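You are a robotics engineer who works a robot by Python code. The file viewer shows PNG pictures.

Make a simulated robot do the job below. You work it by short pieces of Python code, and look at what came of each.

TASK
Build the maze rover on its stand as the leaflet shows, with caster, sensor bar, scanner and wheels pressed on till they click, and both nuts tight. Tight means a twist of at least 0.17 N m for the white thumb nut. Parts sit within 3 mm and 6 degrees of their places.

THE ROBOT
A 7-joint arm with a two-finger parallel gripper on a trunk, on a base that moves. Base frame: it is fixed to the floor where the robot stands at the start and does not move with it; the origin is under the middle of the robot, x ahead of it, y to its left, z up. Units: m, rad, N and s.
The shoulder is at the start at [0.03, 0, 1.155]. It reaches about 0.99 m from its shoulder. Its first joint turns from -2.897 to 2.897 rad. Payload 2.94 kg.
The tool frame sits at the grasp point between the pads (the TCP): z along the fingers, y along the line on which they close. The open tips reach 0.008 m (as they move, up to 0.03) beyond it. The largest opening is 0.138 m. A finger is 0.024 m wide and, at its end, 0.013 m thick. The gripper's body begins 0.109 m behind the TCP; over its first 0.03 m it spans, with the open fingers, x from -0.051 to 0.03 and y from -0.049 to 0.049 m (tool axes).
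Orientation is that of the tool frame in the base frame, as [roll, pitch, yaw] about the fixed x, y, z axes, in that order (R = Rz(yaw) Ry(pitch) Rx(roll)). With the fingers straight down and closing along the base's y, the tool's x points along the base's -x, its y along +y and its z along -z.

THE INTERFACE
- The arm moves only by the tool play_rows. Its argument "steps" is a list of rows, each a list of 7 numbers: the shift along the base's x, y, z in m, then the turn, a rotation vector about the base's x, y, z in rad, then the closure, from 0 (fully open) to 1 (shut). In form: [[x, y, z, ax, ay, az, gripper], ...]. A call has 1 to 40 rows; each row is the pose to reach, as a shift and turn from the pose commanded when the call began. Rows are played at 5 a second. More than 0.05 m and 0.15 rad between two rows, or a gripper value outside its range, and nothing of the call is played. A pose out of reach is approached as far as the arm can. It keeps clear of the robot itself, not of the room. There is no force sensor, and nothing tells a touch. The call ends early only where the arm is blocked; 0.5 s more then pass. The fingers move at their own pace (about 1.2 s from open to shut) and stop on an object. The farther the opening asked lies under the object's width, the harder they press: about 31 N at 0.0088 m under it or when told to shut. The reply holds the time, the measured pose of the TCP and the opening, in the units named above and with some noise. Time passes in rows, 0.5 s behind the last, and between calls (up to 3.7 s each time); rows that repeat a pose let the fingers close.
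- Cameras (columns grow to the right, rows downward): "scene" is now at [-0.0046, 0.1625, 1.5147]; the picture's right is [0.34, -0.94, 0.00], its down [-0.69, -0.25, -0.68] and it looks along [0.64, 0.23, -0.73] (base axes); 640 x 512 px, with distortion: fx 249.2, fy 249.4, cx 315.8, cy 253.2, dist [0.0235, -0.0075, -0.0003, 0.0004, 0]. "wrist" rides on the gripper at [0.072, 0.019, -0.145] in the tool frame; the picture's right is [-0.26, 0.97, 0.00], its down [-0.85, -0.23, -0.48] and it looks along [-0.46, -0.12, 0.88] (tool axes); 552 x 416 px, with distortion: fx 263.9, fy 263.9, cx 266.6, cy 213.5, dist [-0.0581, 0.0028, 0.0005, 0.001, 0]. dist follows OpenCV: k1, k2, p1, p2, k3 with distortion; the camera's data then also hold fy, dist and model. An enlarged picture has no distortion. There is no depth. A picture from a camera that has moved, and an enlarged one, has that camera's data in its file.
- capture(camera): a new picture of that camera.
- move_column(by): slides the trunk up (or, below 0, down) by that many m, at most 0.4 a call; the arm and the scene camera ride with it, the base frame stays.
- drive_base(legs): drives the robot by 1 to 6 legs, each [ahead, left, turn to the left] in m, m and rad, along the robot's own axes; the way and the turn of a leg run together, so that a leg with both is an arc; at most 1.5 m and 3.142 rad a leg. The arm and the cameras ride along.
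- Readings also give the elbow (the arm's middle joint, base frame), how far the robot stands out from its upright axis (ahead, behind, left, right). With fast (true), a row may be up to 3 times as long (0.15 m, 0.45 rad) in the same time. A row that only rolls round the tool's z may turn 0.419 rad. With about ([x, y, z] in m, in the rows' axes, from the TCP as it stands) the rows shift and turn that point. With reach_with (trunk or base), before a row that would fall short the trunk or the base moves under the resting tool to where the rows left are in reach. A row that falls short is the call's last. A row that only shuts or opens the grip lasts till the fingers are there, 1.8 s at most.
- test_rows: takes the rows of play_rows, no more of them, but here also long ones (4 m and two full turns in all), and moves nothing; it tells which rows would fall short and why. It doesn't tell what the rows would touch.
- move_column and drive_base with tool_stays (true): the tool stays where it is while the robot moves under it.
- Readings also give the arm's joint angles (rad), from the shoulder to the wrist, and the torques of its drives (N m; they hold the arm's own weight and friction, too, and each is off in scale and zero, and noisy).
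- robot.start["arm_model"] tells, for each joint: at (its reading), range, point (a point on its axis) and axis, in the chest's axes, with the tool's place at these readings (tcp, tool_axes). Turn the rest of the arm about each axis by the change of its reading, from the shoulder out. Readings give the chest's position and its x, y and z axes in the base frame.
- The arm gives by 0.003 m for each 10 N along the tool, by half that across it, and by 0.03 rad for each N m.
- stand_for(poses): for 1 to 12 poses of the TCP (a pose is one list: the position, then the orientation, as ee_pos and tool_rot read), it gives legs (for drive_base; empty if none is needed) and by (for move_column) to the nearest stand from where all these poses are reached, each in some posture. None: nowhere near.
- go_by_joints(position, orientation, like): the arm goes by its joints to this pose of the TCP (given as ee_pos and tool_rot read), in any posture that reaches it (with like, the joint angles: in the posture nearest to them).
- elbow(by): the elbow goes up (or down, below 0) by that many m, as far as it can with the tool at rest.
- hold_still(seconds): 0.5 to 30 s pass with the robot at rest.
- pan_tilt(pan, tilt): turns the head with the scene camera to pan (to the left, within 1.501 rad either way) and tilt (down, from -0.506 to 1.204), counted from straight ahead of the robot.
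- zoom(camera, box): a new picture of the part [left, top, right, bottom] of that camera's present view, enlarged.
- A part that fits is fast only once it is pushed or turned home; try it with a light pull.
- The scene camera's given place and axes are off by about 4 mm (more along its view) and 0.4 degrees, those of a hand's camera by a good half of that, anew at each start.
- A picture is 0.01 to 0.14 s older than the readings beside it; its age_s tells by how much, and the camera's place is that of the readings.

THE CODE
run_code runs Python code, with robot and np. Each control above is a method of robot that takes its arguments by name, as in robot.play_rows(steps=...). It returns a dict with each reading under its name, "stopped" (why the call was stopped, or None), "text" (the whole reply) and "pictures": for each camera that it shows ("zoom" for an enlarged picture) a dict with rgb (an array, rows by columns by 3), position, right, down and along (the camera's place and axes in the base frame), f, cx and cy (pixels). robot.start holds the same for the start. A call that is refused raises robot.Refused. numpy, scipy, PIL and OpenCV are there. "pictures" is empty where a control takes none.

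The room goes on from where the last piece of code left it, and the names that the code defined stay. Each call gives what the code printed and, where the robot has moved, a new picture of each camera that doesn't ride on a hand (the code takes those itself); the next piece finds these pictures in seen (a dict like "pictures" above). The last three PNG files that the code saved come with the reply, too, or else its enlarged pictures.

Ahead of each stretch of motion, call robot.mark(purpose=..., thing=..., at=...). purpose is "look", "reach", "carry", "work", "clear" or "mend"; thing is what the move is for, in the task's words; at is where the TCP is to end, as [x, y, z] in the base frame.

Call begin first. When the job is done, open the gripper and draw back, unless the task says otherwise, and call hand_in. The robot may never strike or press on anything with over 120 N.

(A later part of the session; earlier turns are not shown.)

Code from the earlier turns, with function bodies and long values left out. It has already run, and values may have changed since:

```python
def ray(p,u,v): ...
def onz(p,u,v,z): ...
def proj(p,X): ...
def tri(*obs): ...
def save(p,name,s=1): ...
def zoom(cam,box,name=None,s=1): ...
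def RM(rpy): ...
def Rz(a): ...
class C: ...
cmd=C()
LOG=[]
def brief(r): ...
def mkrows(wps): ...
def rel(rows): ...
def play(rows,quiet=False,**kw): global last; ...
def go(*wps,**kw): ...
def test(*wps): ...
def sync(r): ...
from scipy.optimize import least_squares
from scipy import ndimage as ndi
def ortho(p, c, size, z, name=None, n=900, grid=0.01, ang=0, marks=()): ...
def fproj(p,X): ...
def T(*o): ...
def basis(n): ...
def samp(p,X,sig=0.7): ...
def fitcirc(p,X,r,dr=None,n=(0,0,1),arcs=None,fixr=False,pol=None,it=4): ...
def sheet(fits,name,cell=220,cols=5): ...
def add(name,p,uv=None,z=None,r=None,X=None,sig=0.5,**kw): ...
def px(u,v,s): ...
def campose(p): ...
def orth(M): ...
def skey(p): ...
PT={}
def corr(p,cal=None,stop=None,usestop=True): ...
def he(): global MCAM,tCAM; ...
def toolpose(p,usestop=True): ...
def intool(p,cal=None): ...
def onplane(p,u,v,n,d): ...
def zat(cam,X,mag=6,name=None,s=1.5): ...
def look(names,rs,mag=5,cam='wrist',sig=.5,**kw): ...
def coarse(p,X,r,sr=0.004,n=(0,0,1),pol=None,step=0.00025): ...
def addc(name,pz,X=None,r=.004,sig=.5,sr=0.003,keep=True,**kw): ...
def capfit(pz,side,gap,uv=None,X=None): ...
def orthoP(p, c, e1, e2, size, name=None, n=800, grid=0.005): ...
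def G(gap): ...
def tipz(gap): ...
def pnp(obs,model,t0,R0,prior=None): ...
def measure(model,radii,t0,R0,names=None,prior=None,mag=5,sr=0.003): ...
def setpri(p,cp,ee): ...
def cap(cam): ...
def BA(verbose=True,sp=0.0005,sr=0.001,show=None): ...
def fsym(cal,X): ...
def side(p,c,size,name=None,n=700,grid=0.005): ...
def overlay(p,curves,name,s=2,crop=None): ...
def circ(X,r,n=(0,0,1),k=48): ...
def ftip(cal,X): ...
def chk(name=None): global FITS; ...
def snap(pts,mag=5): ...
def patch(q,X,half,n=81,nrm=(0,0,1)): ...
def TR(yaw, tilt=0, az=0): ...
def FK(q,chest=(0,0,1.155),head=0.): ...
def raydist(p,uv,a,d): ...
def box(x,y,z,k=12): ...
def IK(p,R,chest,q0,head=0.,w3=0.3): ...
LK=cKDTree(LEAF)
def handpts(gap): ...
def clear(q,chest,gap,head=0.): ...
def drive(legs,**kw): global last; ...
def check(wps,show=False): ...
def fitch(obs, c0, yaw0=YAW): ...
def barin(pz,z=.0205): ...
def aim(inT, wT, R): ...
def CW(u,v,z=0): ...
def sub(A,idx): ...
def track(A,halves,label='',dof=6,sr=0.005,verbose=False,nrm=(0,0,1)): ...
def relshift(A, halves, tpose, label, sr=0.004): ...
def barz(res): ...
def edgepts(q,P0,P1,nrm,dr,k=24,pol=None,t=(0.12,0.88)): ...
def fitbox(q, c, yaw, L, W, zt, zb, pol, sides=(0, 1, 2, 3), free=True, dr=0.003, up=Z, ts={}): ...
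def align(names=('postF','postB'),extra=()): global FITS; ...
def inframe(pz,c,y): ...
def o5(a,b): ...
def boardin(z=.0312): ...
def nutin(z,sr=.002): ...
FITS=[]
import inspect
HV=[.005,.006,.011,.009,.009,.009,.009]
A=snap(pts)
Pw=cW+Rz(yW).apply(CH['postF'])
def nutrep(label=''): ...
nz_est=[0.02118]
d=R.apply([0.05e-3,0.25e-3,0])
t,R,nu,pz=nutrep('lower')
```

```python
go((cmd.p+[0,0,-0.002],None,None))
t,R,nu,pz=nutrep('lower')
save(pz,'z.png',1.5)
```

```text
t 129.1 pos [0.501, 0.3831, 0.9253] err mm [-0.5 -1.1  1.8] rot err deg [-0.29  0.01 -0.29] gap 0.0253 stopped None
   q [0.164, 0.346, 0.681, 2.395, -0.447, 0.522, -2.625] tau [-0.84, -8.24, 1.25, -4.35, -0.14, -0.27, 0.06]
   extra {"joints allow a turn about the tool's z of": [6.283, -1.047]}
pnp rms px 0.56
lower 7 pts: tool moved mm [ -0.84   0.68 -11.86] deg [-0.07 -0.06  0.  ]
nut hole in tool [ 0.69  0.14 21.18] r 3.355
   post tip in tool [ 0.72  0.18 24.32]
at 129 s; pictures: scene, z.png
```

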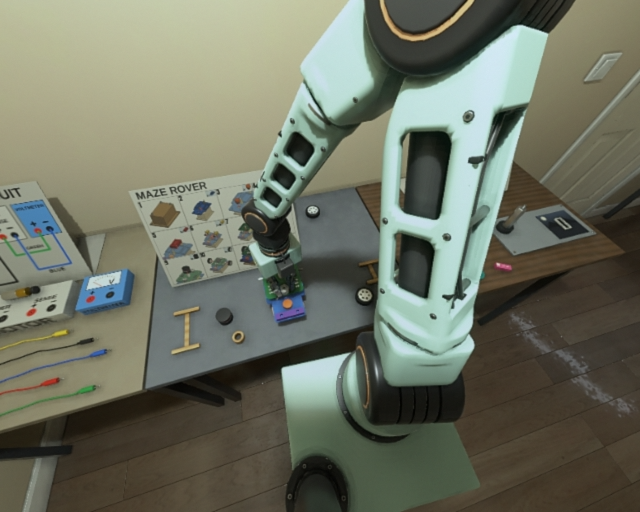

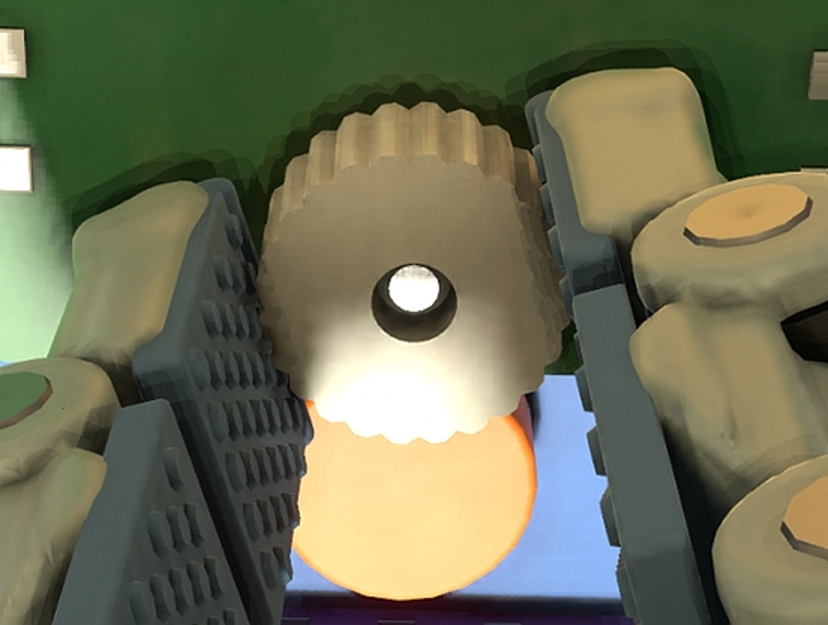

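```python
NAX=np.array([0.70e-3,0.14e-3,0.0])
def screw(deg,dz=0,step=0.14,g=None,ax=None,pre=0,quiet=False):
    # turn clockwise (seen from above) by deg about the nut's axis
    global last
    ax=NAX if ax is None else ax
    a=np.radians(deg); n=max(1,int(np.ceil(abs(a)/step-1e-9))); g=cmd.g if g is None else g
    assert n<=40
    C=cmd.p+cmd.R.apply(ax); rows=[]
    for i in range(1,n+1):
        ai=-a*i/n; Ri=Rz(ai)*cmd.R; p=C-Ri.apply(ax)+[0,0,dz*i/n]
        rows.append([*map(float,p-cmd.p),0.,0.,float(ai),float(g)])
    r=robot.play_rows(steps=rows); last=r
    cmd.p,cmd.R,cmd.g=p,Ri,g
    LOG.append((cmd.p.copy(),cmd.R,cmd.g,{k:v for k,v in r.items() if k!='pictures'}))
    if not quiet or r['stopped']: brief(r)
    if r['stopped']: print(r['text'])
    return r
t_c=t.copy(); z_contact=cmd.p[2]+0.002
pzN0=pz
robot.mark(purpose='work',thing='thumb nut',at=[float(v) for v in cmd.p])
screw(180,dz=-0.0003)
W=cap('wrist'); save(W,'w.png',1.5)
t,R=track(A,HV,'turned',verbose=True)
nu,pz=nutin(nz_est[0]); print(np.round(R.inv().apply(Pw-t)*1e3,2))
save(pz,'z.png',1.5)
```

```text
t 134.1 pos [0.5031, 0.3828, 0.925] err mm [ 0.2 -1.7  1.8] rot err deg [ 0.26 -0.27 -0.08] gap 0.0253 stopped None
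   q [-0.513, 0.274, -0.063, 2.4, 0.044, 0.464, 0.047] tau [-1.06, -9.97, -0.36, -4.56, 0.21, -0.14, 0.05]
   extra {"joints allow a turn about the tool's z of": [4.014, -4.189]}
   0 rejected 0.40150955
   1 [0.7  0.77 0.  ] 0.65
   2 [-1.76  0.07  0.  ] 0.66
   3 [ 1.13 -0.04  0.  ] 0.78
   4 rejected 0.11509761
   5 rejected 0.117508225
   6 rejected 0.5396142
pnp rms px 0.78
turned 3 pts: tool moved mm [ 3.81  1.07 -9.09] deg [  -6.14    0.48 -179.68]
nut hole in tool [ 0.73  0.15 21.18] r 3.385
[ 2.26  0.18 27.28]
at 134 s; pictures: scene, w.png, z.png
```

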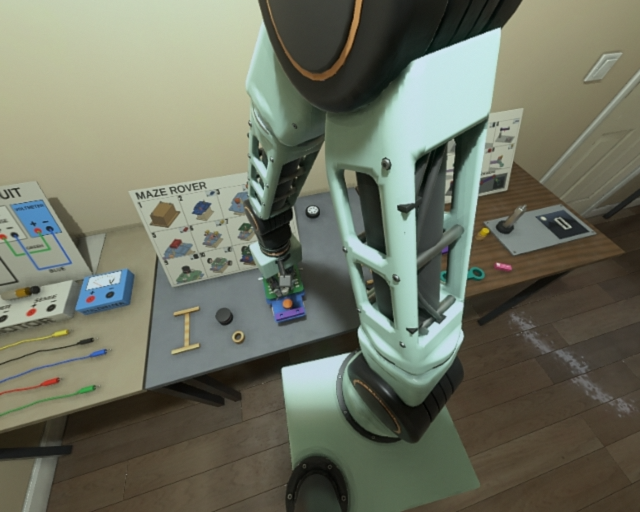

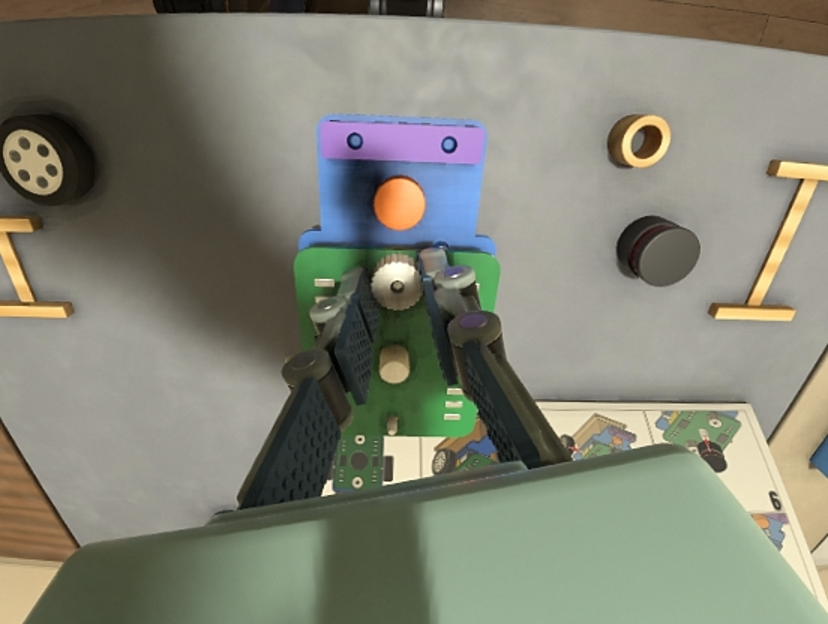

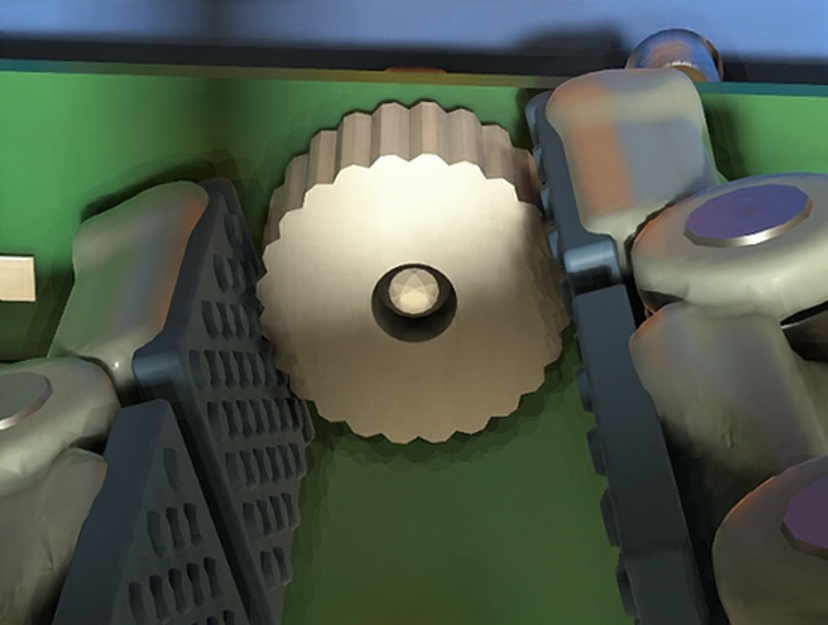

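```python
def tipdepth(pz,z=0.02118,d0=0.003,show=None):
    q=intool(pz); X=np.array([0,0,z])
    f=fitcirc(q,coarse(q,X,.00335,.002),.00338,dr=.0004,arcs=[(60,330)],fixr=True)
    H=f['X']; X2=H+[0,0,d0]
    g=fitcirc(q,coarse(q,X2,.002,.001),.002,dr=.0003,pol=(-1,-1,-1))
    # depth on the axis
    s=least_squares(lambda d:fproj(q,H+[0,0,d[0]*1e-3])[0]-g['uv'],[d0*1e3])
    FITS.extend([('h',f),('tip',g)])
    print('hole',np.round(H*1e3,2),'tip depth mm',round(s.x[0],2),'res px',np.round(s.fun,1),'r',round(g['r']*1e3,2))
    return s.x[0]*1e-3
FITS=[]
tipdepth(pzN0); tipdepth(pz)
sheet(FITS,'f.png')
```

```text
hole [ 0.74  0.15 21.18] tip depth mm 2.9 res px [0.1 0. ] r 2.0
hole [ 0.74  0.15 21.18] tip depth mm 2.45 res px [0.3 0. ] r 1.98
at 134 s; pictures: f.png
```

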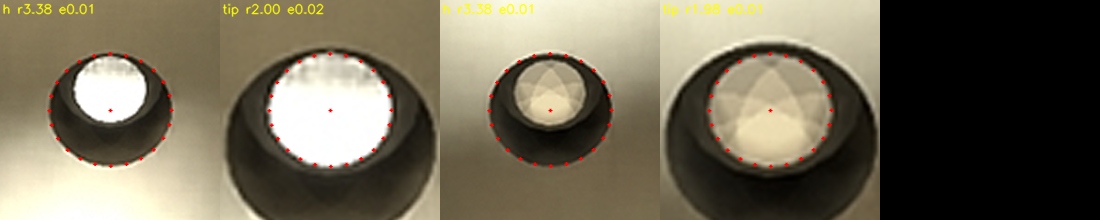

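```python
screw(190,dz=+0.0005,step=0.148)
FITS=[]; nu,pz=nutin(nz_est[0]); tipdepth(pz,d0=0.002); save(pz,'z.png',1.5)
```

```text
t 139.0 pos [0.5026, 0.3828, 0.9244] err mm [ 1.1 -1.6  0.7] rot err deg [-0.12  0.15  0.2 ] gap 0.0249 stopped None
   q [-1.244, 0.405, -0.867, 2.396, 0.597, 0.56, 2.838] tau [-0.27, -8.86, -2.47, -4.56, -0.16, -0.15, 0.04]
   extra {"joints allow a turn about the tool's z of": [0.698, -6.283]}
nut hole in tool [ 0.75  0.16 21.18] r 3.382
hole [ 0.76  0.16 21.18] tip depth mm 3.79 res px [-2.5 -0. ] r 2.07
at 139 s; pictures: scene, z.png
```

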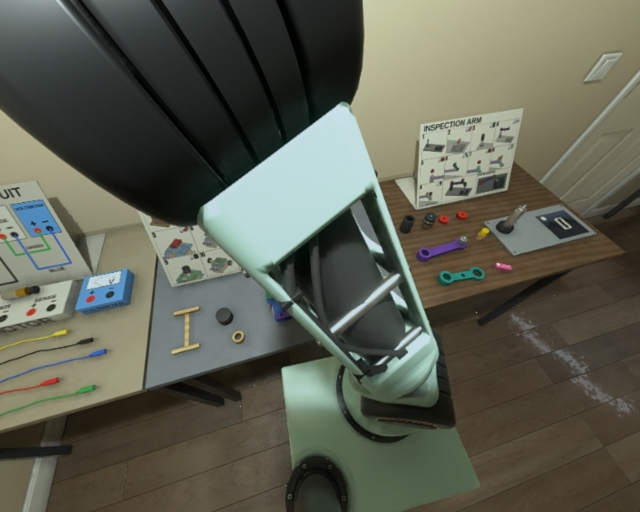

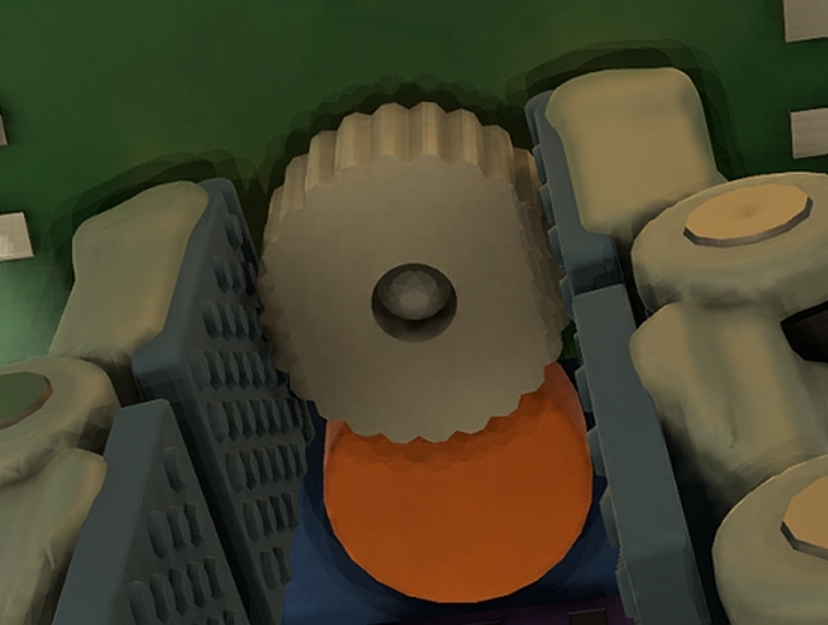

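```python
t,R=track(A,HV,'turned',verbose=True)
print(np.round(R.inv().apply(Pw-t)*1e3,2))
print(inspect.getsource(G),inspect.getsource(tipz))
print([ (g,round(tipz(g),4)) for g in (0.025,0.03,0.036,0.04,0.05)])
```

```text
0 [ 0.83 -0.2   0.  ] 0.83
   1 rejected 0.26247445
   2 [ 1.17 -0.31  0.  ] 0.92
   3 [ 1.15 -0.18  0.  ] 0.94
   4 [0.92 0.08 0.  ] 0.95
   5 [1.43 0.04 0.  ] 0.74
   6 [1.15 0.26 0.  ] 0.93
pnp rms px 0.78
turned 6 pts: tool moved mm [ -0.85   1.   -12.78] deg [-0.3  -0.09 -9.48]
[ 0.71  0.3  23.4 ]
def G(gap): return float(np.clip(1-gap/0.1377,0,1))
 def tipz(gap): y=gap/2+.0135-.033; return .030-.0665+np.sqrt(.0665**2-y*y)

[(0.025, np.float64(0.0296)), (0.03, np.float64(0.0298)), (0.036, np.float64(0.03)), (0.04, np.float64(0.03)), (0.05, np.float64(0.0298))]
at 139 s; pictures: 921_zoom.png, 922_zoom.png, 923_zoom.png
```

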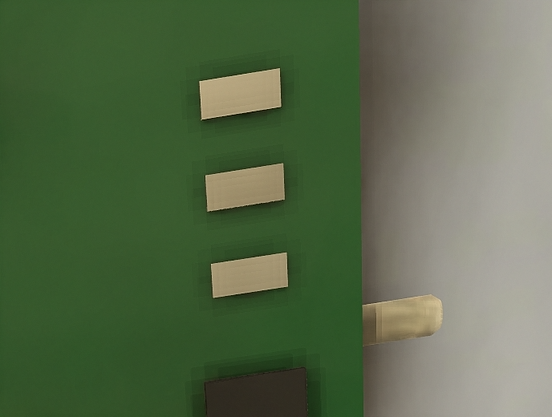

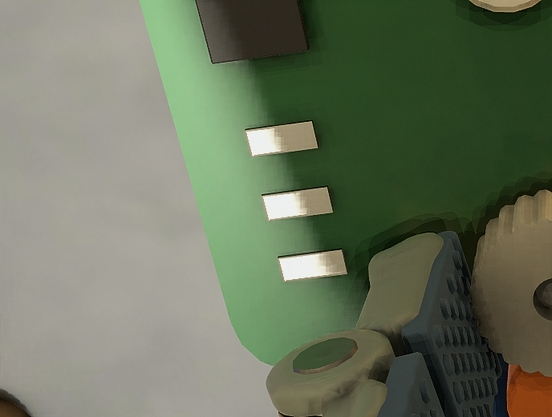

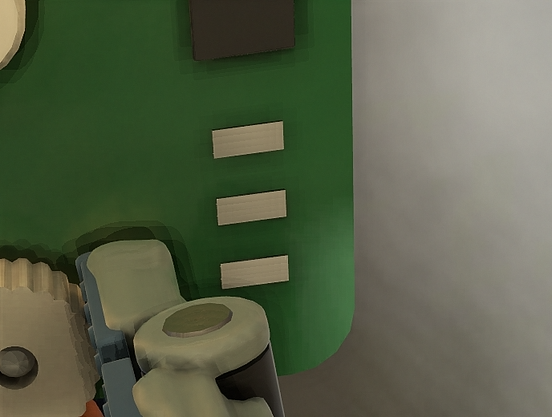

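```python
W=cap('wrist'); q=intool(W)
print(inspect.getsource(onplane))
for uv in [(605/2,365/2),(575/2,333/2),(592/2,335/2),(632/2,370/2),(632/2,432/2)]:
    print(uv,np.round(onplane(q,uv,np.array([0.012,0,0]),np.array([1.,0,0]))*1e3,1))
```

```text
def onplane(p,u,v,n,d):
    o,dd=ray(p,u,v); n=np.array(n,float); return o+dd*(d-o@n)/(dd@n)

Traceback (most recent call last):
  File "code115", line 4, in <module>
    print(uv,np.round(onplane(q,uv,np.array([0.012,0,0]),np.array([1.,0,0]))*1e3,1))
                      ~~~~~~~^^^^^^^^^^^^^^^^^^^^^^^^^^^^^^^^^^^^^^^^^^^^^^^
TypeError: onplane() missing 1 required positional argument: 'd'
at 139 s; pictures: none, as the robot has not moved
```

```python
for uv in [(605/2,365/2),(575/2,333/2),(592/2,335/2),(632/2,370/2),(632/2,432/2),(668/2,435/2)]:
    print(uv,np.round(onplane(q,*uv,[1.,0,0],0.012)*1e3,1))
```

```text
(302.5, 182.5) [12.  26.1 -6.2]
(287.5, 166.5) [12.  19.7 28. ]
(296.0, 167.5) [12.  25.1 21.6]
(316.0, 185.0) [ 12.   32.8 -14.2]
(316.0, 216.0) [ 12.   27.2 -46.9]
(334.0, 217.5) [ 12.   34.3 -51.6]
at 139 s; pictures: none, as the robot has not moved
```

```python
def back(deg,C=None,dz=0,gap=0.036,step=0.35):
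    global last
    g=G(gap); a=np.radians(deg); C=cmd.p if C is None else np.array([C[0],C[1],cmd.p[2]])
    d=C-cmd.p+[0,0,dz]
    rows=[[0,0,0,0,0,0,g],[*map(float,d),0,0,0.14,g]]
    n=int(np.ceil((a-0.28)/step))
    for i in range(1,n+1): rows.append([*map(float,d),0,0,float(0.14+(a-0.28)*i/n),g])
    rows.append([*map(float,d),0,0,float(a),g])
    r=robot.play_rows(steps=rows); last=r
    cmd.p,cmd.R,cmd.g=cmd.p+d,Rz(a)*cmd.R,g
    LOG.append((cmd.p.copy(),cmd.R,cmd.g,{k:v for k,v in r.items() if k!='pictures'})); brief(r)
    if r['stopped']: print(r['text'])
C=cmd.p+cmd.R.apply(NAX)
robot.mark(purpose='work',thing='thumb nut',at=[float(v) for v in C])
back(375,C)
t,R=track(A,HV,'back')
print('post tip in tool',np.round(R.inv().apply(Pw-t)*1e3,2))
zz=R.inv().apply(Pw-t)[2]-0.0021
FITS=[]; nu,pz=nutin(zz); save(pz,'z.png',1.5)
```

```text
t 143.8 pos [0.5016, 0.3833, 0.9239] err mm [-0.6 -1.1  0.2] rot err deg [-0.18  0.17  0.04] gap 0.0359 stopped None
   q [0.154, 0.344, 0.667, 2.393, -0.438, 0.52, -2.726] tau [-0.45, -10.37, 1.43, -4.26, -0.06, -0.14, -0.05]
   extra {"joints allow a turn about the tool's z of": [6.283, -0.873]}
pnp rms px 0.59
back 6 pts: tool moved mm [  0.16   0.29 -12.73] deg [0.27 0.03 5.04]
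post tip in tool [-0.06 -0.41 23.44]
nut hole in tool [-0.1  -0.38 21.34] r 3.391
at 144 s; pictures: scene, z.png
```

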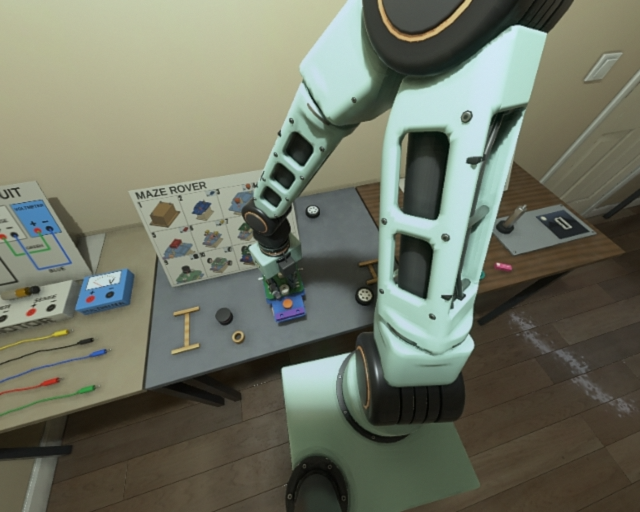

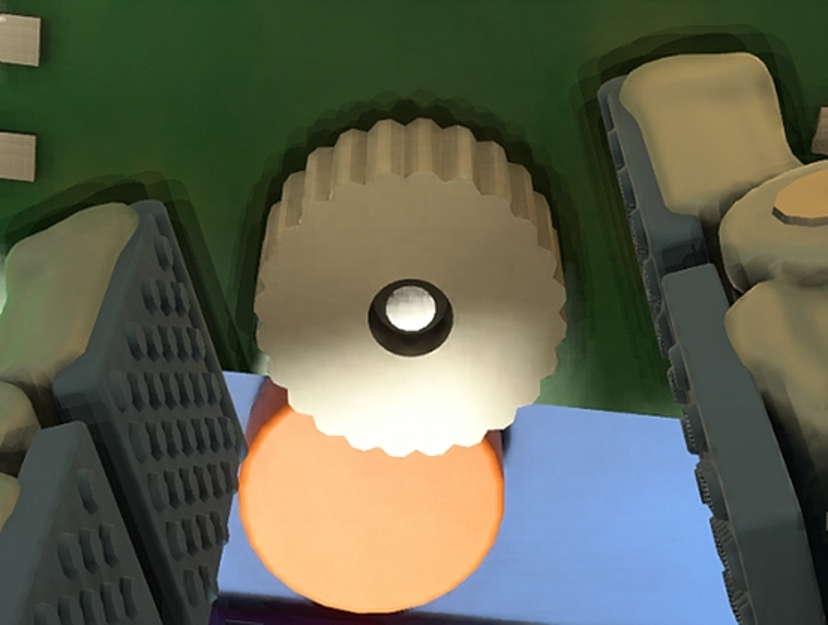

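```python
def fwd(deg,shift=(0,0,0),dz=-0.001,grip=G(.014),step=0.28):
    global last
    a=np.radians(deg); d=np.array(shift,float); d2=d+[0,0,dz]; rows=[]
    if np.any(d): rows.append([*map(float,d),0,0,0,float(0.5*(cmd.g+G(.025)))])
    rows+= [[*map(float,d),0,0,0,grip],[*map(float,d),0,0,0,grip],[*map(float,d2),0,0,-0.14,grip]]
    n=int(np.ceil((a-0.28)/step))
    for i in range(1,n+1): rows.append([*map(float,d2),0,0,-float(0.14+(a-0.28)*i/n),grip])
    rows.append([*map(float,d2),0,0,-float(a),grip])
    r=robot.play_rows(steps=rows); last=r
    cmd.p,cmd.R,cmd.g=cmd.p+d2,Rz(-a)*cmd.R,grip
    LOG.append((cmd.p.copy(),cmd.R,cmd.g,{k:v for k,v in r.items() if k!='pictures'})); brief(r)
    if r['stopped']: print(r['text'])
d=R.apply([-0.05e-3,-0.4e-3,0]); d[2]=0
fwd(375,d)
t,R=track(A,HV,'turned')
print('post tip in tool',np.round(R.inv().apply(Pw-t)*1e3,2))
FITS=[]; nu,pz=nutin(zz); save(pz,'z.png',1.5)
```

```text
t 150.3 pos [0.5012, 0.3833, 0.9224] err mm [-0.8 -1.4 -0.3] rot err deg [-0.12 -0.14 -0.08] gap 0.0246 stopped None
   q [-1.283, 0.426, -0.911, 2.398, 0.646, 0.567, 2.801] tau [-0.62, -9.95, -2.18, -5.4, 0.24, 0.16, -0.09]
   extra {"joints allow a turn about the tool's z of": [0.698, -6.283]}
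pnp rms px 0.62
turned 6 pts: tool moved mm [ -0.33   1.08 -13.97] deg [-0.31 -0.37 -9.62]
post tip in tool [ 0.08  0.25 22.21]
nut hole in tool [ 0.13  0.12 21.34] r 3.395
at 150 s; pictures: scene, z.png
```

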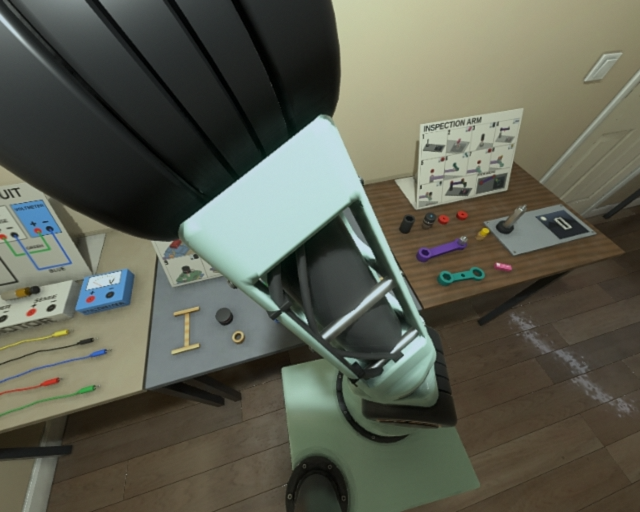

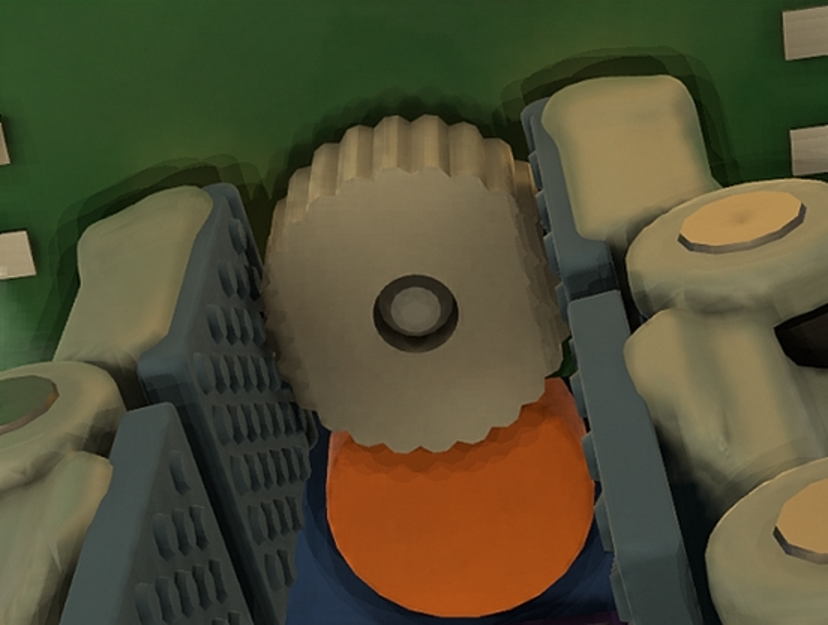

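```python
back(390)
t,R=track(A,HV,'back')
print('post tip in tool',np.round(R.inv().apply(Pw-t)*1e3,2))
zz=R.inv().apply(Pw-t)[2]-0.0009
FITS=[]; nu,pz=nutin(zz); tipdepth(pz,zz,0.0009); save(pz,'z.png',1.5)
```

```text
t 155.4 pos [0.5015, 0.3833, 0.9219] err mm [-0.5 -1.4 -0.8] rot err deg [-0.01  0.07  0.22] gap 0.0356 stopped None
   q [0.229, 0.374, 0.754, 2.396, -0.52, 0.527, -2.915] tau [-0.76, -10.69, 1.54, -4.64, -0.02, 0.07, 0.05]
   extra {"joints allow a turn about the tool's z of": [6.283, -0.698]}
pnp rms px 1.11
back 6 pts: tool moved mm [  0.06   0.05 -14.16] deg [ 0.89 -0.04 20.75]
post tip in tool [ 0.14 -0.35 22.02]
nut hole in tool [-0.04 -0.18 21.12] r 3.395
hole [-0.05 -0.19 21.12] tip depth mm 0.89 res px [0. 0.] r 1.98
at 155 s; pictures: scene, z.png
```

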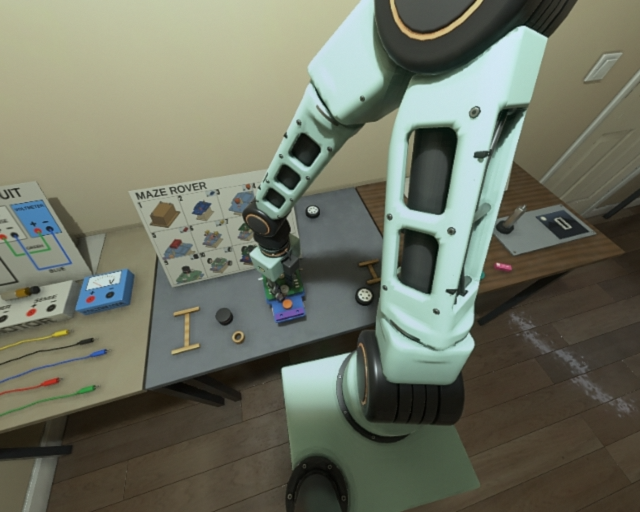

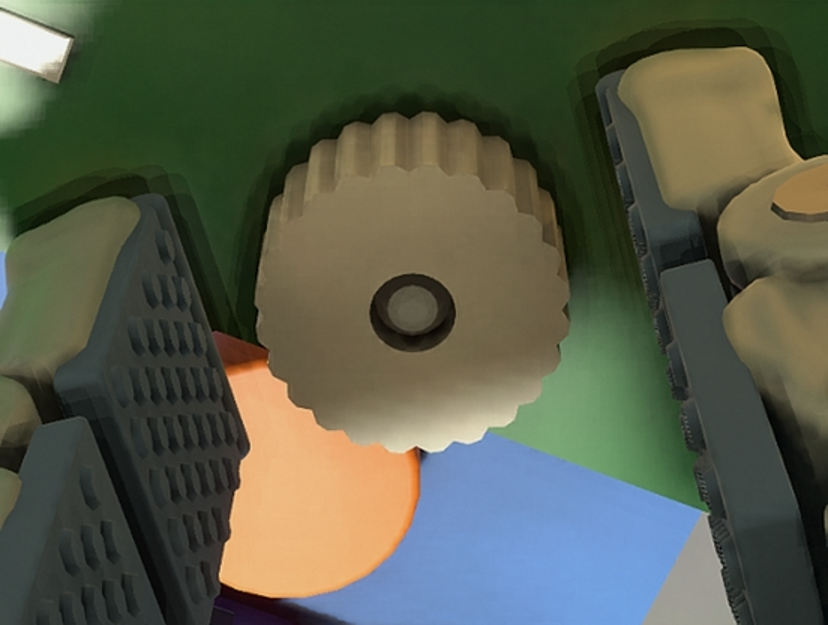

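```python
def taus(n=30):
    T=[];Y=[]
    for i in range(n):
        r=robot.capture(camera='wrist')
        if 'joint torques' not in r: print(r.keys()); return
        T.append(r['joint torques']); Y.append(np.degrees((RM(r['tool_rot'])*cmd.R.inv()).as_rotvec()))
    T=np.array(T); Y=np.array(Y); print('tau',np.round(T.mean(0),3),'sd7',round(T[:,6].std(),3),'roterr',np.round(Y.mean(0),2),'t',r['time_s']); return T.mean(0)
def knurl(pz,H):
    q=intool(pz); th=np.radians(np.arange(0,360,0.5)); U=np.c_[np.cos(th),np.sin(th),0*th]
    I=samp(q,H+U[:,None,:]*np.linspace(.0119,.0125,7)[None,:,None]).mean((1,2))
    I=I-ndi.uniform_filter1d(I,30,mode='wrap'); m=(np.abs(np.degrees(th)-195)<45)
    c=(I*np.exp(-24j*th))[m].sum(); return -np.degrees(np.angle(c))/24
def tq(label=''):
    global FITS; FITS=[]
    T=taus(); nu,pz=nutin(zz); print(label,'knurl phase',round(knurl(pz,nu),2)); return nu,pz
taus()
d=R.apply([-0.05e-3,-0.25e-3,0]); d[2]=0
fwd(285,d,dz=-0.0009)
nu,pz=tq(); tipdepth(pz,zz,0.0002); save(pz,'z.png',1.5)
```

```text
dict_keys(['stopped', 'text', 'taken', 'pictures'])
t 160.8 pos [0.5017, 0.3831, 0.9228] err mm [-0.  -1.7  1. ] rot err deg [-0.17 -0.18  0.17] gap 0.0244 stopped None
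   q [-0.744, 0.293, -0.305, 2.4, 0.187, 0.468, 1.395] tau [-0.51, -10.99, -0.66, -4.6, -0.18, -0.15, 0.0]
   extra {"joints allow a turn about the tool's z of": [2.443, -5.585]}
dict_keys(['stopped', 'text', 'taken', 'pictures'])
nut hole in tool [-0.14  0.1  21.12] r 3.394
 knurl phase 6.24
hole [-0.15  0.09 21.12] tip depth mm 0.08 res px [-0. -0.] r 1.98
at 161 s; pictures: scene, z.png
```

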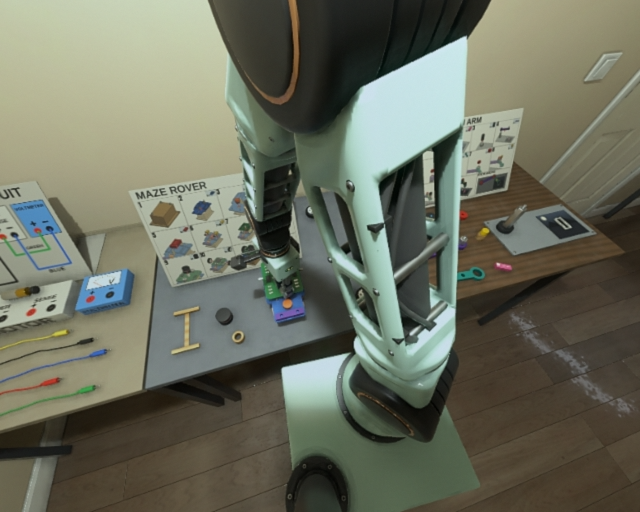

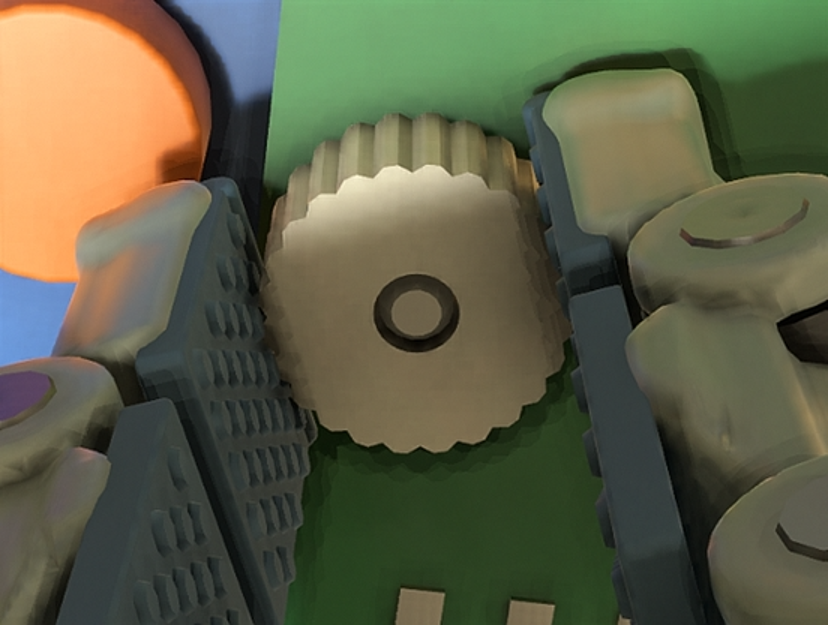

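```python
def tstep(deg):
    global FITS; FITS=[]
    r=screw(deg,ax=np.zeros(3),quiet=True)
    nu,pz=nutin(zz); ph=knurl(pz,nu)
    ye=np.degrees((RM(r['tool_rot'])*cmd.R.inv()).as_rotvec())
    print(' step',deg,'tau7',r['joint torques'][6],'q7',r['joint angles'][6],'yawerr',np.round(ye,2),'phase',round(ph,2),'gap',r['finger_gap'],r['stopped'])
    return r['joint torques'][6],ph,pz
tot=0; ph0=6.24
for s in (24,8,8,8,8):
    t7,ph,pz=tstep(s); tot+=s
    if abs(t7)>0.17 or abs((ph-ph0+7.5)%15-7.5)>2.5: break
print(tot); tipdepth(pz,zz,0.0); save(pz,'z.png',1.5)
```

```text
nut hole in tool [-0.14  0.1  21.12] r 3.392
 step 24 tau7 -0.03 q7 1.754 yawerr [-0.06  0.02  0.1 ] phase 6.22 gap 0.0244 None
nut hole in tool [-0.14  0.1  21.12] r 3.391
 step 8 tau7 0.04 q7 1.873 yawerr [-0.25 -0.18  0.14] phase 6.27 gap 0.0244 None
nut hole in tool [-0.14  0.1  21.12] r 3.394
 step 8 tau7 0.0 q7 1.993 yawerr [-0.24 -0.03 -0.05] phase 6.42 gap 0.0244 None
nut hole in tool [-0.14  0.1  21.12] r 3.394
 step 8 tau7 0.07 q7 2.107 yawerr [-0.23  0.05  0.15] phase 6.48 gap 0.0244 None
nut hole in tool [-0.14  0.1  21.12] r 3.394
 step 8 tau7 0.16 q7 2.22 yawerr [-0.12  0.03  0.48] phase 5.79 gap 0.0244 None
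56
hole [-0.14  0.1  21.12] tip depth mm -0.07 res px [-0. -0.] r 1.99
at 164 s; pictures: scene, z.png
```

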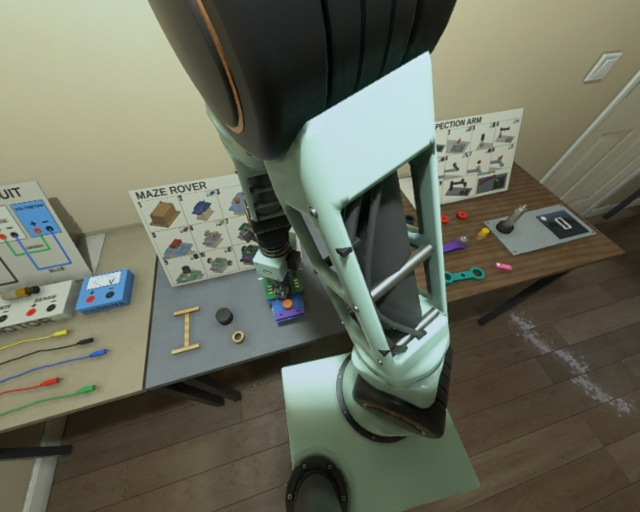

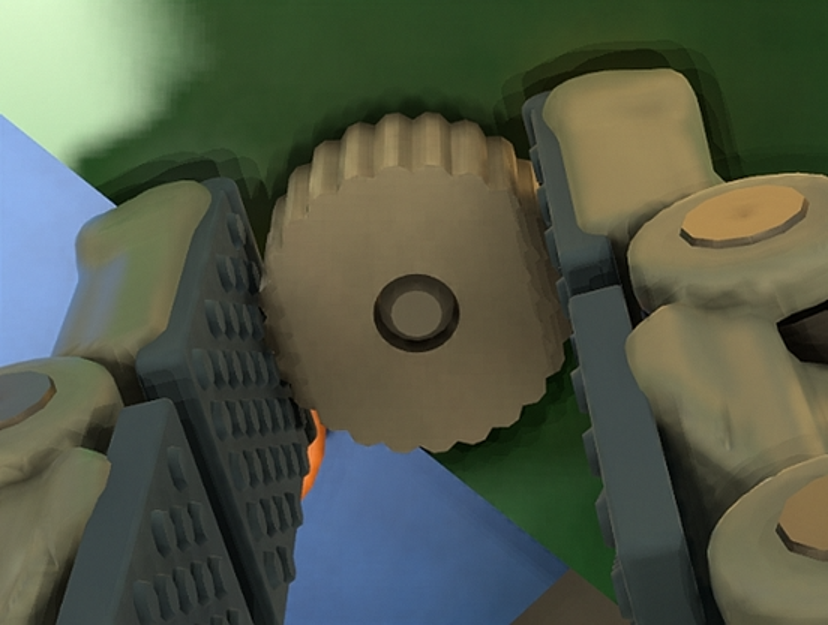

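```python
t7,ph,pz=tstep(6); tot+=6
save(pz,'z.png',1.5)
print([ (l[3]['joint torques'][6]) for l in LOG[-25:]])
```

```text
nut hole in tool [-0.14  0.1  21.12] r 3.394
 step 6 tau7 0.27 q7 2.307 yawerr [-0.16  0.07  0.4 ] phase 4.57 gap 0.0244 None
[0.01, -0.01, 0.07, 0.03, -0.01, -0.01, 0.03, -0.06, -0.01, 0.01, 0.08, 0.04, 0.06, 0.05, 0.04, -0.05, -0.09, 0.05, 0.0, -0.03, 0.04, 0.0, 0.07, 0.16, 0.27]
at 165 s; pictures: scene, z.png
```

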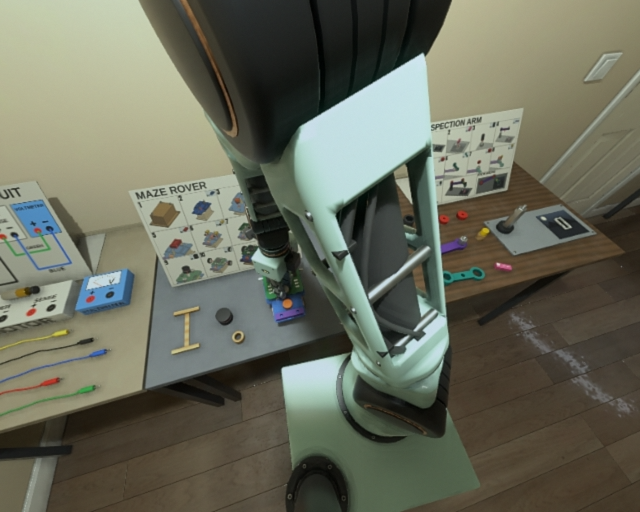

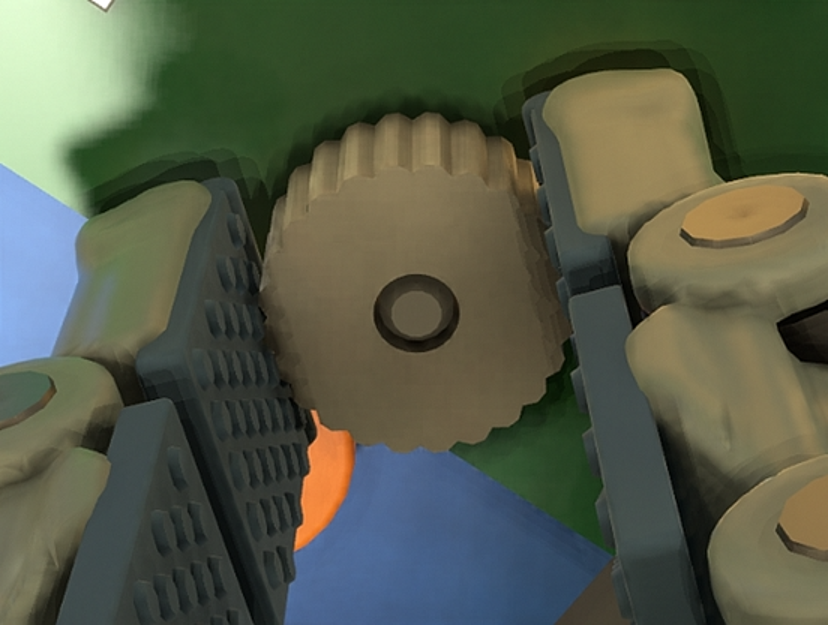

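```python
t7,ph,pz=tstep(5); tot+=5
save(pz,'z.png',1.5)
print(PT['nut2'], cmd.p, np.degrees((cmd.R*TR(0).inv()).as_rotvec()))
```

```text
nut hole in tool [-0.37  0.13 21.12] r 3.394
 step 5 tau7 0.37 q7 2.377 yawerr [-0.1  -0.03  0.59] phase -2.51 gap 0.0244 None
[0.8861 0.4005 0.8112] [0.5017 0.3848 0.9218] [   0.    0. -135.]
at 165 s; pictures: scene, z.png
```

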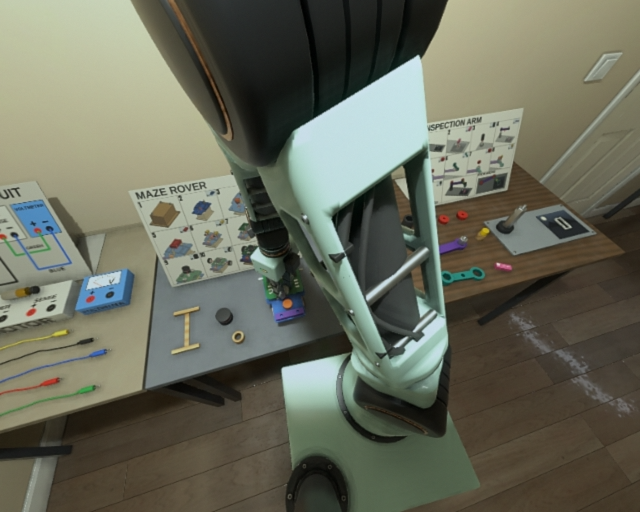

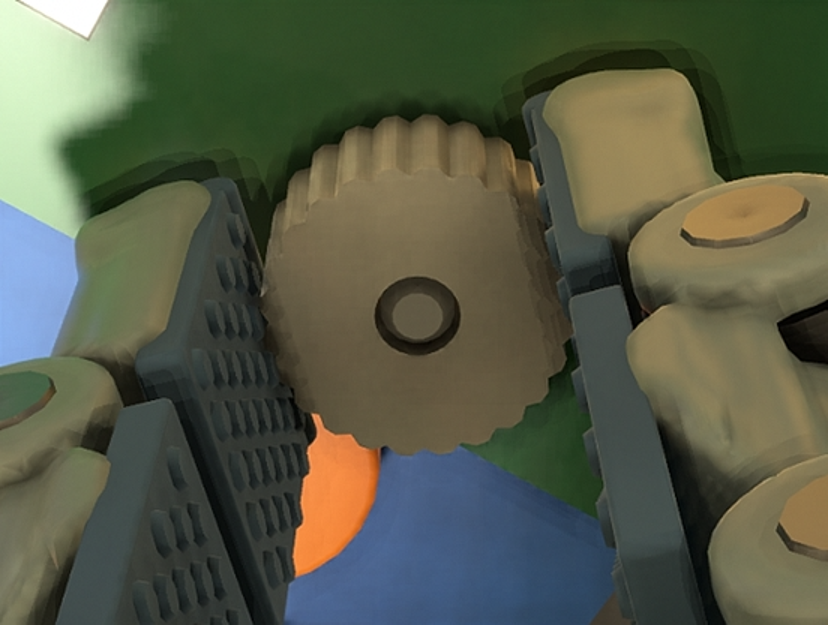

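```python
N2=PT['nut2'].copy()
g40=G(0.040)
wps=[(None,None,G(.036)),(cmd.p+[0,0,0.04],None,g40,0.025),
     (np.array([0.60,0.385,1.06]),TR(-60),None,0.035),
     (np.array([0.72,0.39,1.125]),TR(10),None,0.035),
     (np.array([0.83,0.395,1.135]),TR(70,1),None,0.035),
     (np.array([0.880,0.40,1.11]),TR(90,2),None,0.03),
     (np.array([0.884,0.40,1.06]),TR(90,2),None,0.03)]
check(wps,True)
print(LK.data.min(0),LK.data.max(0))
```

```text
[0.502 0.385 0.922] [-0.46  0.29 -0.    2.4  -0.    0.46  2.75] {'hand_leaf': 0.15, 'fore_leaf': 0.289, 'wrist_leaf': 0.235, 'wall': 0.367, 'low': 0.892, '-ik': -0.0}
[0.502 0.385 0.942] [-0.46  0.23 -0.    2.39  0.    0.52  2.75] {'hand_leaf': 0.159, 'fore_leaf': 0.299, 'wrist_leaf': 0.245, 'wall': 0.367, 'low': 0.912, '-ik': -0.0}
[0.502 0.385 0.962] [-0.46  0.18 -0.    2.37  0.    0.59  2.75] {'hand_leaf': 0.169, 'fore_leaf': 0.309, 'wrist_leaf': 0.255, 'wall': 0.367, 'low': 0.932, '-ik': -0.0}
[0.512 0.385 0.972] [-0.45  0.17  0.    2.34  0.    0.63  2.6 ] {'hand_leaf': 0.164, 'fore_leaf': 0.305, 'wrist_leaf': 0.251, 'wall': 0.363, 'low': 0.942, '-ik': -0.0}
[0.521 0.385 0.981] [-0.44  0.17  0.    2.3   0.    0.67  2.46] {'hand_leaf': 0.159, 'fore_leaf': 0.302, 'wrist_leaf': 0.248, 'wall': 0.361, 'low': 0.951, '-ik': -0.0}
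[0.531 0.385 0.991] [-0.42  0.16  0.    2.27  0.    0.71  2.32] {'hand_leaf': 0.155, 'fore_leaf': 0.3, 'wrist_leaf': 0.244, 'wall': 0.361, 'low': 0.961, '-ik': -0.0}
[0.541 0.385 1.001] [-0.41  0.16  0.    2.23  0.    0.75  2.17] {'hand_leaf': 0.152, 'fore_leaf': 0.298, 'wrist_leaf': 0.24, 'wall': 0.361, 'low': 0.971, '-ik': -0.0}
[0.551 0.385 1.011] [-0.4   0.17  0.    2.19  0.    0.79  2.03] {'hand_leaf': 0.149, 'fore_leaf': 0.296, 'wrist_leaf': 0.237, 'wall': 0.363, 'low': 0.981, '-ik': -0.0}
[0.561 0.385 1.021] [-0.39  0.17  0.    2.15  0.    0.82  1.89] {'hand_leaf': 0.146, 'fore_leaf': 0.295, 'wrist_leaf': 0.233, 'wall': 0.357, 'low': 0.991, '-ik': -0.0}
[0.571 0.385 1.031] [-0.38  0.17  0.    2.11  0.    0.86  1.75] {'hand_leaf': 0.141, 'fore_leaf': 0.295, 'wrist_leaf': 0.23, 'wall': 0.343, 'low': 1.001, '-ik': -0.0}
[0.58  0.385 1.04 ] [-0.37  0.18  0.    2.07  0.    0.89  1.61] {'hand_leaf': 0.137, 'fore_leaf': 0.296, 'wrist_leaf': 0.226, 'wall': 0.331, 'low': 1.01, '-ik': -0.0}
[0.59  0.385 1.05 ] [-0.36  0.19  0.    2.03  0.    0.93  1.47] {'hand_leaf': 0.133, 'fore_leaf': 0.297, 'wrist_leaf': 0.224, 'wall': 0.319, 'low': 1.02, '-ik': -0.0}
[0.6   0.385 1.06 ] [-0.36  0.19  0.    1.98  0.    0.96  1.33] {'hand_leaf': 0.13, 'fore_leaf': 0.298, 'wrist_leaf': 0.222, 'wall': 0.309, 'low': 1.03, '-ik': -0.0}
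[0.613 0.386 1.067] [-0.35  0.22  0.    1.93  0.    1.    1.18] {'hand_leaf': 0.123, 'fore_leaf': 0.296, 'wrist_leaf': 0.217, 'wall': 0.296, 'low': 1.037, '-ik': -0.0}
[0.627 0.386 1.074] [-0.34  0.24  0.    1.87  0.    1.03  1.04] {'hand_leaf': 0.117, 'fore_leaf': 0.295, 'wrist_leaf': 0.212, 'wall': 0.284, 'low': 1.044, '-ik': -0.0}
[0.64  0.387 1.082] [-0.33  0.26  0.    1.82  0.    1.06  0.9 ] {'hand_leaf': 0.111, 'fore_leaf': 0.294, 'wrist_leaf': 0.208, 'wall': 0.271, 'low': 1.052, '-ik': -0.0}
[0.653 0.387 1.089] [-0.32  0.29  0.    1.76  0.    1.09  0.75] {'hand_leaf': 0.105, 'fore_leaf': 0.294, 'wrist_leaf': 0.205, 'wall': 0.256, 'low': 1.059, '-ik': -0.0}
[0.667 0.388 1.096] [-0.31  0.31  0.    1.7   0.    1.12  0.61] {'hand_leaf': 0.1, 'fore_leaf': 0.294, 'wrist_leaf': 0.203, 'wall': 0.243, 'low': 1.066, '-ik': -0.0}
[0.68  0.388 1.103] [-0.3   0.34  0.    1.64  0.    1.16  0.46] {'hand_leaf': 0.096, 'fore_leaf': 0.296, 'wrist_leaf': 0.202, 'wall': 0.231, 'low': 1.073, '-ik': -0.0}
[0.693 0.389 1.111] [-0.3   0.37  0.    1.58  0.    1.19  0.32] {'hand_leaf': 0.091, 'fore_leaf': 0.298, 'wrist_leaf': 0.202, 'wall': 0.22, 'low': 1.081, '-ik': -0.0}
[0.707 0.389 1.118] [-0.29  0.4   0.    1.51  0.    1.23  0.18] {'hand_leaf': 0.085, 'fore_leaf': 0.3, 'wrist_leaf': 0.203, 'wall': 0.208, 'low': 1.088, '-ik': -0.0}
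[0.72  0.39  1.125] [-0.28  0.43  0.    1.44  0.    1.27  0.04] {'hand_leaf': 0.073, 'fore_leaf': 0.304, 'wrist_leaf': 0.204, 'wall': 0.192, 'low': 1.095, '-ik': -0.0}
[0.734 0.391 1.126] [-0.28  0.47  0.    1.38 -0.    1.29 -0.1 ] {'hand_leaf': 0.059, 'fore_leaf': 0.302, 'wrist_leaf': 0.201, 'wall': 0.177, 'low': 1.096, '-ik': -0.0}
[0.747 0.391 1.128] [-0.27  0.51  0.    1.32 -0.    1.31 -0.23] {'hand_leaf': 0.046, 'fore_leaf': 0.301, 'wrist_leaf': 0.199, 'wall': 0.163, 'low': 1.097, '-ik': -0.0}
[0.761 0.392 1.129] [-0.27  0.55  0.    1.25 -0.    1.34 -0.37] {'hand_leaf': 0.037, 'fore_leaf': 0.3, 'wrist_leaf': 0.197, 'wall': 0.149, 'low': 1.099, '-ik': -0.0}
[0.775 0.392 1.13 ] [-0.26  0.59  0.    1.18 -0.    1.36 -0.51] {'hand_leaf': 0.034, 'fore_leaf': 0.3, 'wrist_leaf': 0.196, 'wall': 0.137, 'low': 1.1, '-ik': -0.0}
[0.789 0.393 1.131] [-0.26  0.63  0.    1.11 -0.    1.39 -0.64] {'hand_leaf': 0.035, 'fore_leaf': 0.3, 'wrist_leaf': 0.196, 'wall': 0.122, 'low': 1.101, '-ik': -0.0}
[0.802 0.394 1.132] [-0.25  0.67  0.    1.03 -0.    1.43 -0.78] {'hand_leaf': 0.037, 'fore_leaf': 0.301, 'wrist_leaf': 0.197, 'wall': 0.108, 'low': 1.102, '-ik': -0.0}
[0.816 0.394 1.134] [-0.25  0.72  0.    0.94 -0.    1.46 -0.91] {'hand_leaf': 0.038, 'fore_leaf': 0.302, 'wrist_leaf': 0.198, 'wall': 0.094, 'low': 1.103, '-ik': -0.0}
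[0.83  0.395 1.135] [-0.24  0.78  0.    0.83 -0.    1.51 -1.05] {'hand_leaf': 0.039, 'fore_leaf': 0.304, 'wrist_leaf': 0.2, 'wall': 0.082, 'low': 1.104, '-ik': -0.0}
[0.847 0.397 1.127] [-0.24  0.85  0.    0.73 -0.    1.54 -1.17] {'hand_leaf': 0.031, 'fore_leaf': 0.295, 'wrist_leaf': 0.194, 'wall': 0.068, 'low': 1.096, '-ik': -0.0}
[0.863 0.398 1.118] [-0.24  0.94  0.    0.59 -0.01  1.58 -1.29] {'hand_leaf': 0.033, 'fore_leaf': 0.284, 'wrist_leaf': 0.189, 'wall': 0.054, 'low': 1.087, '-ik': -0.0}
[0.88 0.4  1.11] [-0.24  1.07  0.    0.37 -0.01  1.67 -1.41] {'hand_leaf': 0.045, 'fore_leaf': 0.266, 'wrist_leaf': 0.185, 'wall': 0.038, 'low': 1.079, '-ik': -0.0}
[0.882 0.4   1.085] [-0.23  1.04  0.    0.5  -0.01  1.57 -1.41] {'hand_leaf': 0.034, 'fore_leaf': 0.25, 'wrist_leaf': 0.162, 'wall': 0.036, 'low': 1.054, '-ik': -0.0}
[0.884 0.4   1.06 ] [-0.23  1.03  0.    0.58 -0.01  1.5  -1.41] {'hand_leaf': 0.031, 'fore_leaf': 0.23, 'wrist_leaf': 0.139, 'wall': 0.034, 'low': 1.029, '-ik': -0.0}
{'hand_leaf': 0.031, 'fore_leaf': 0.23, 'wrist_leaf': 0.139, 'wall': 0.034, 'low': 0.892, '-ik': -0.0} q end [-0.23  1.03  0.    0.58 -0.01  1.5  -1.41] q4 range [0.37 2.4 ]
would fall short: row 5, 6, 7 (row 5: joint 6, 7 at its end (1 is at the shoulder); short by 0.035 m and 1.641 rad; another posture of the arm reaches the last pose; with reach_with the robot looks for a place from which the rows are in reach)
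[0.627 0.313 0.798] [0.8105 0.7385 1.066 ]
at 165 s; pictures: scene
```

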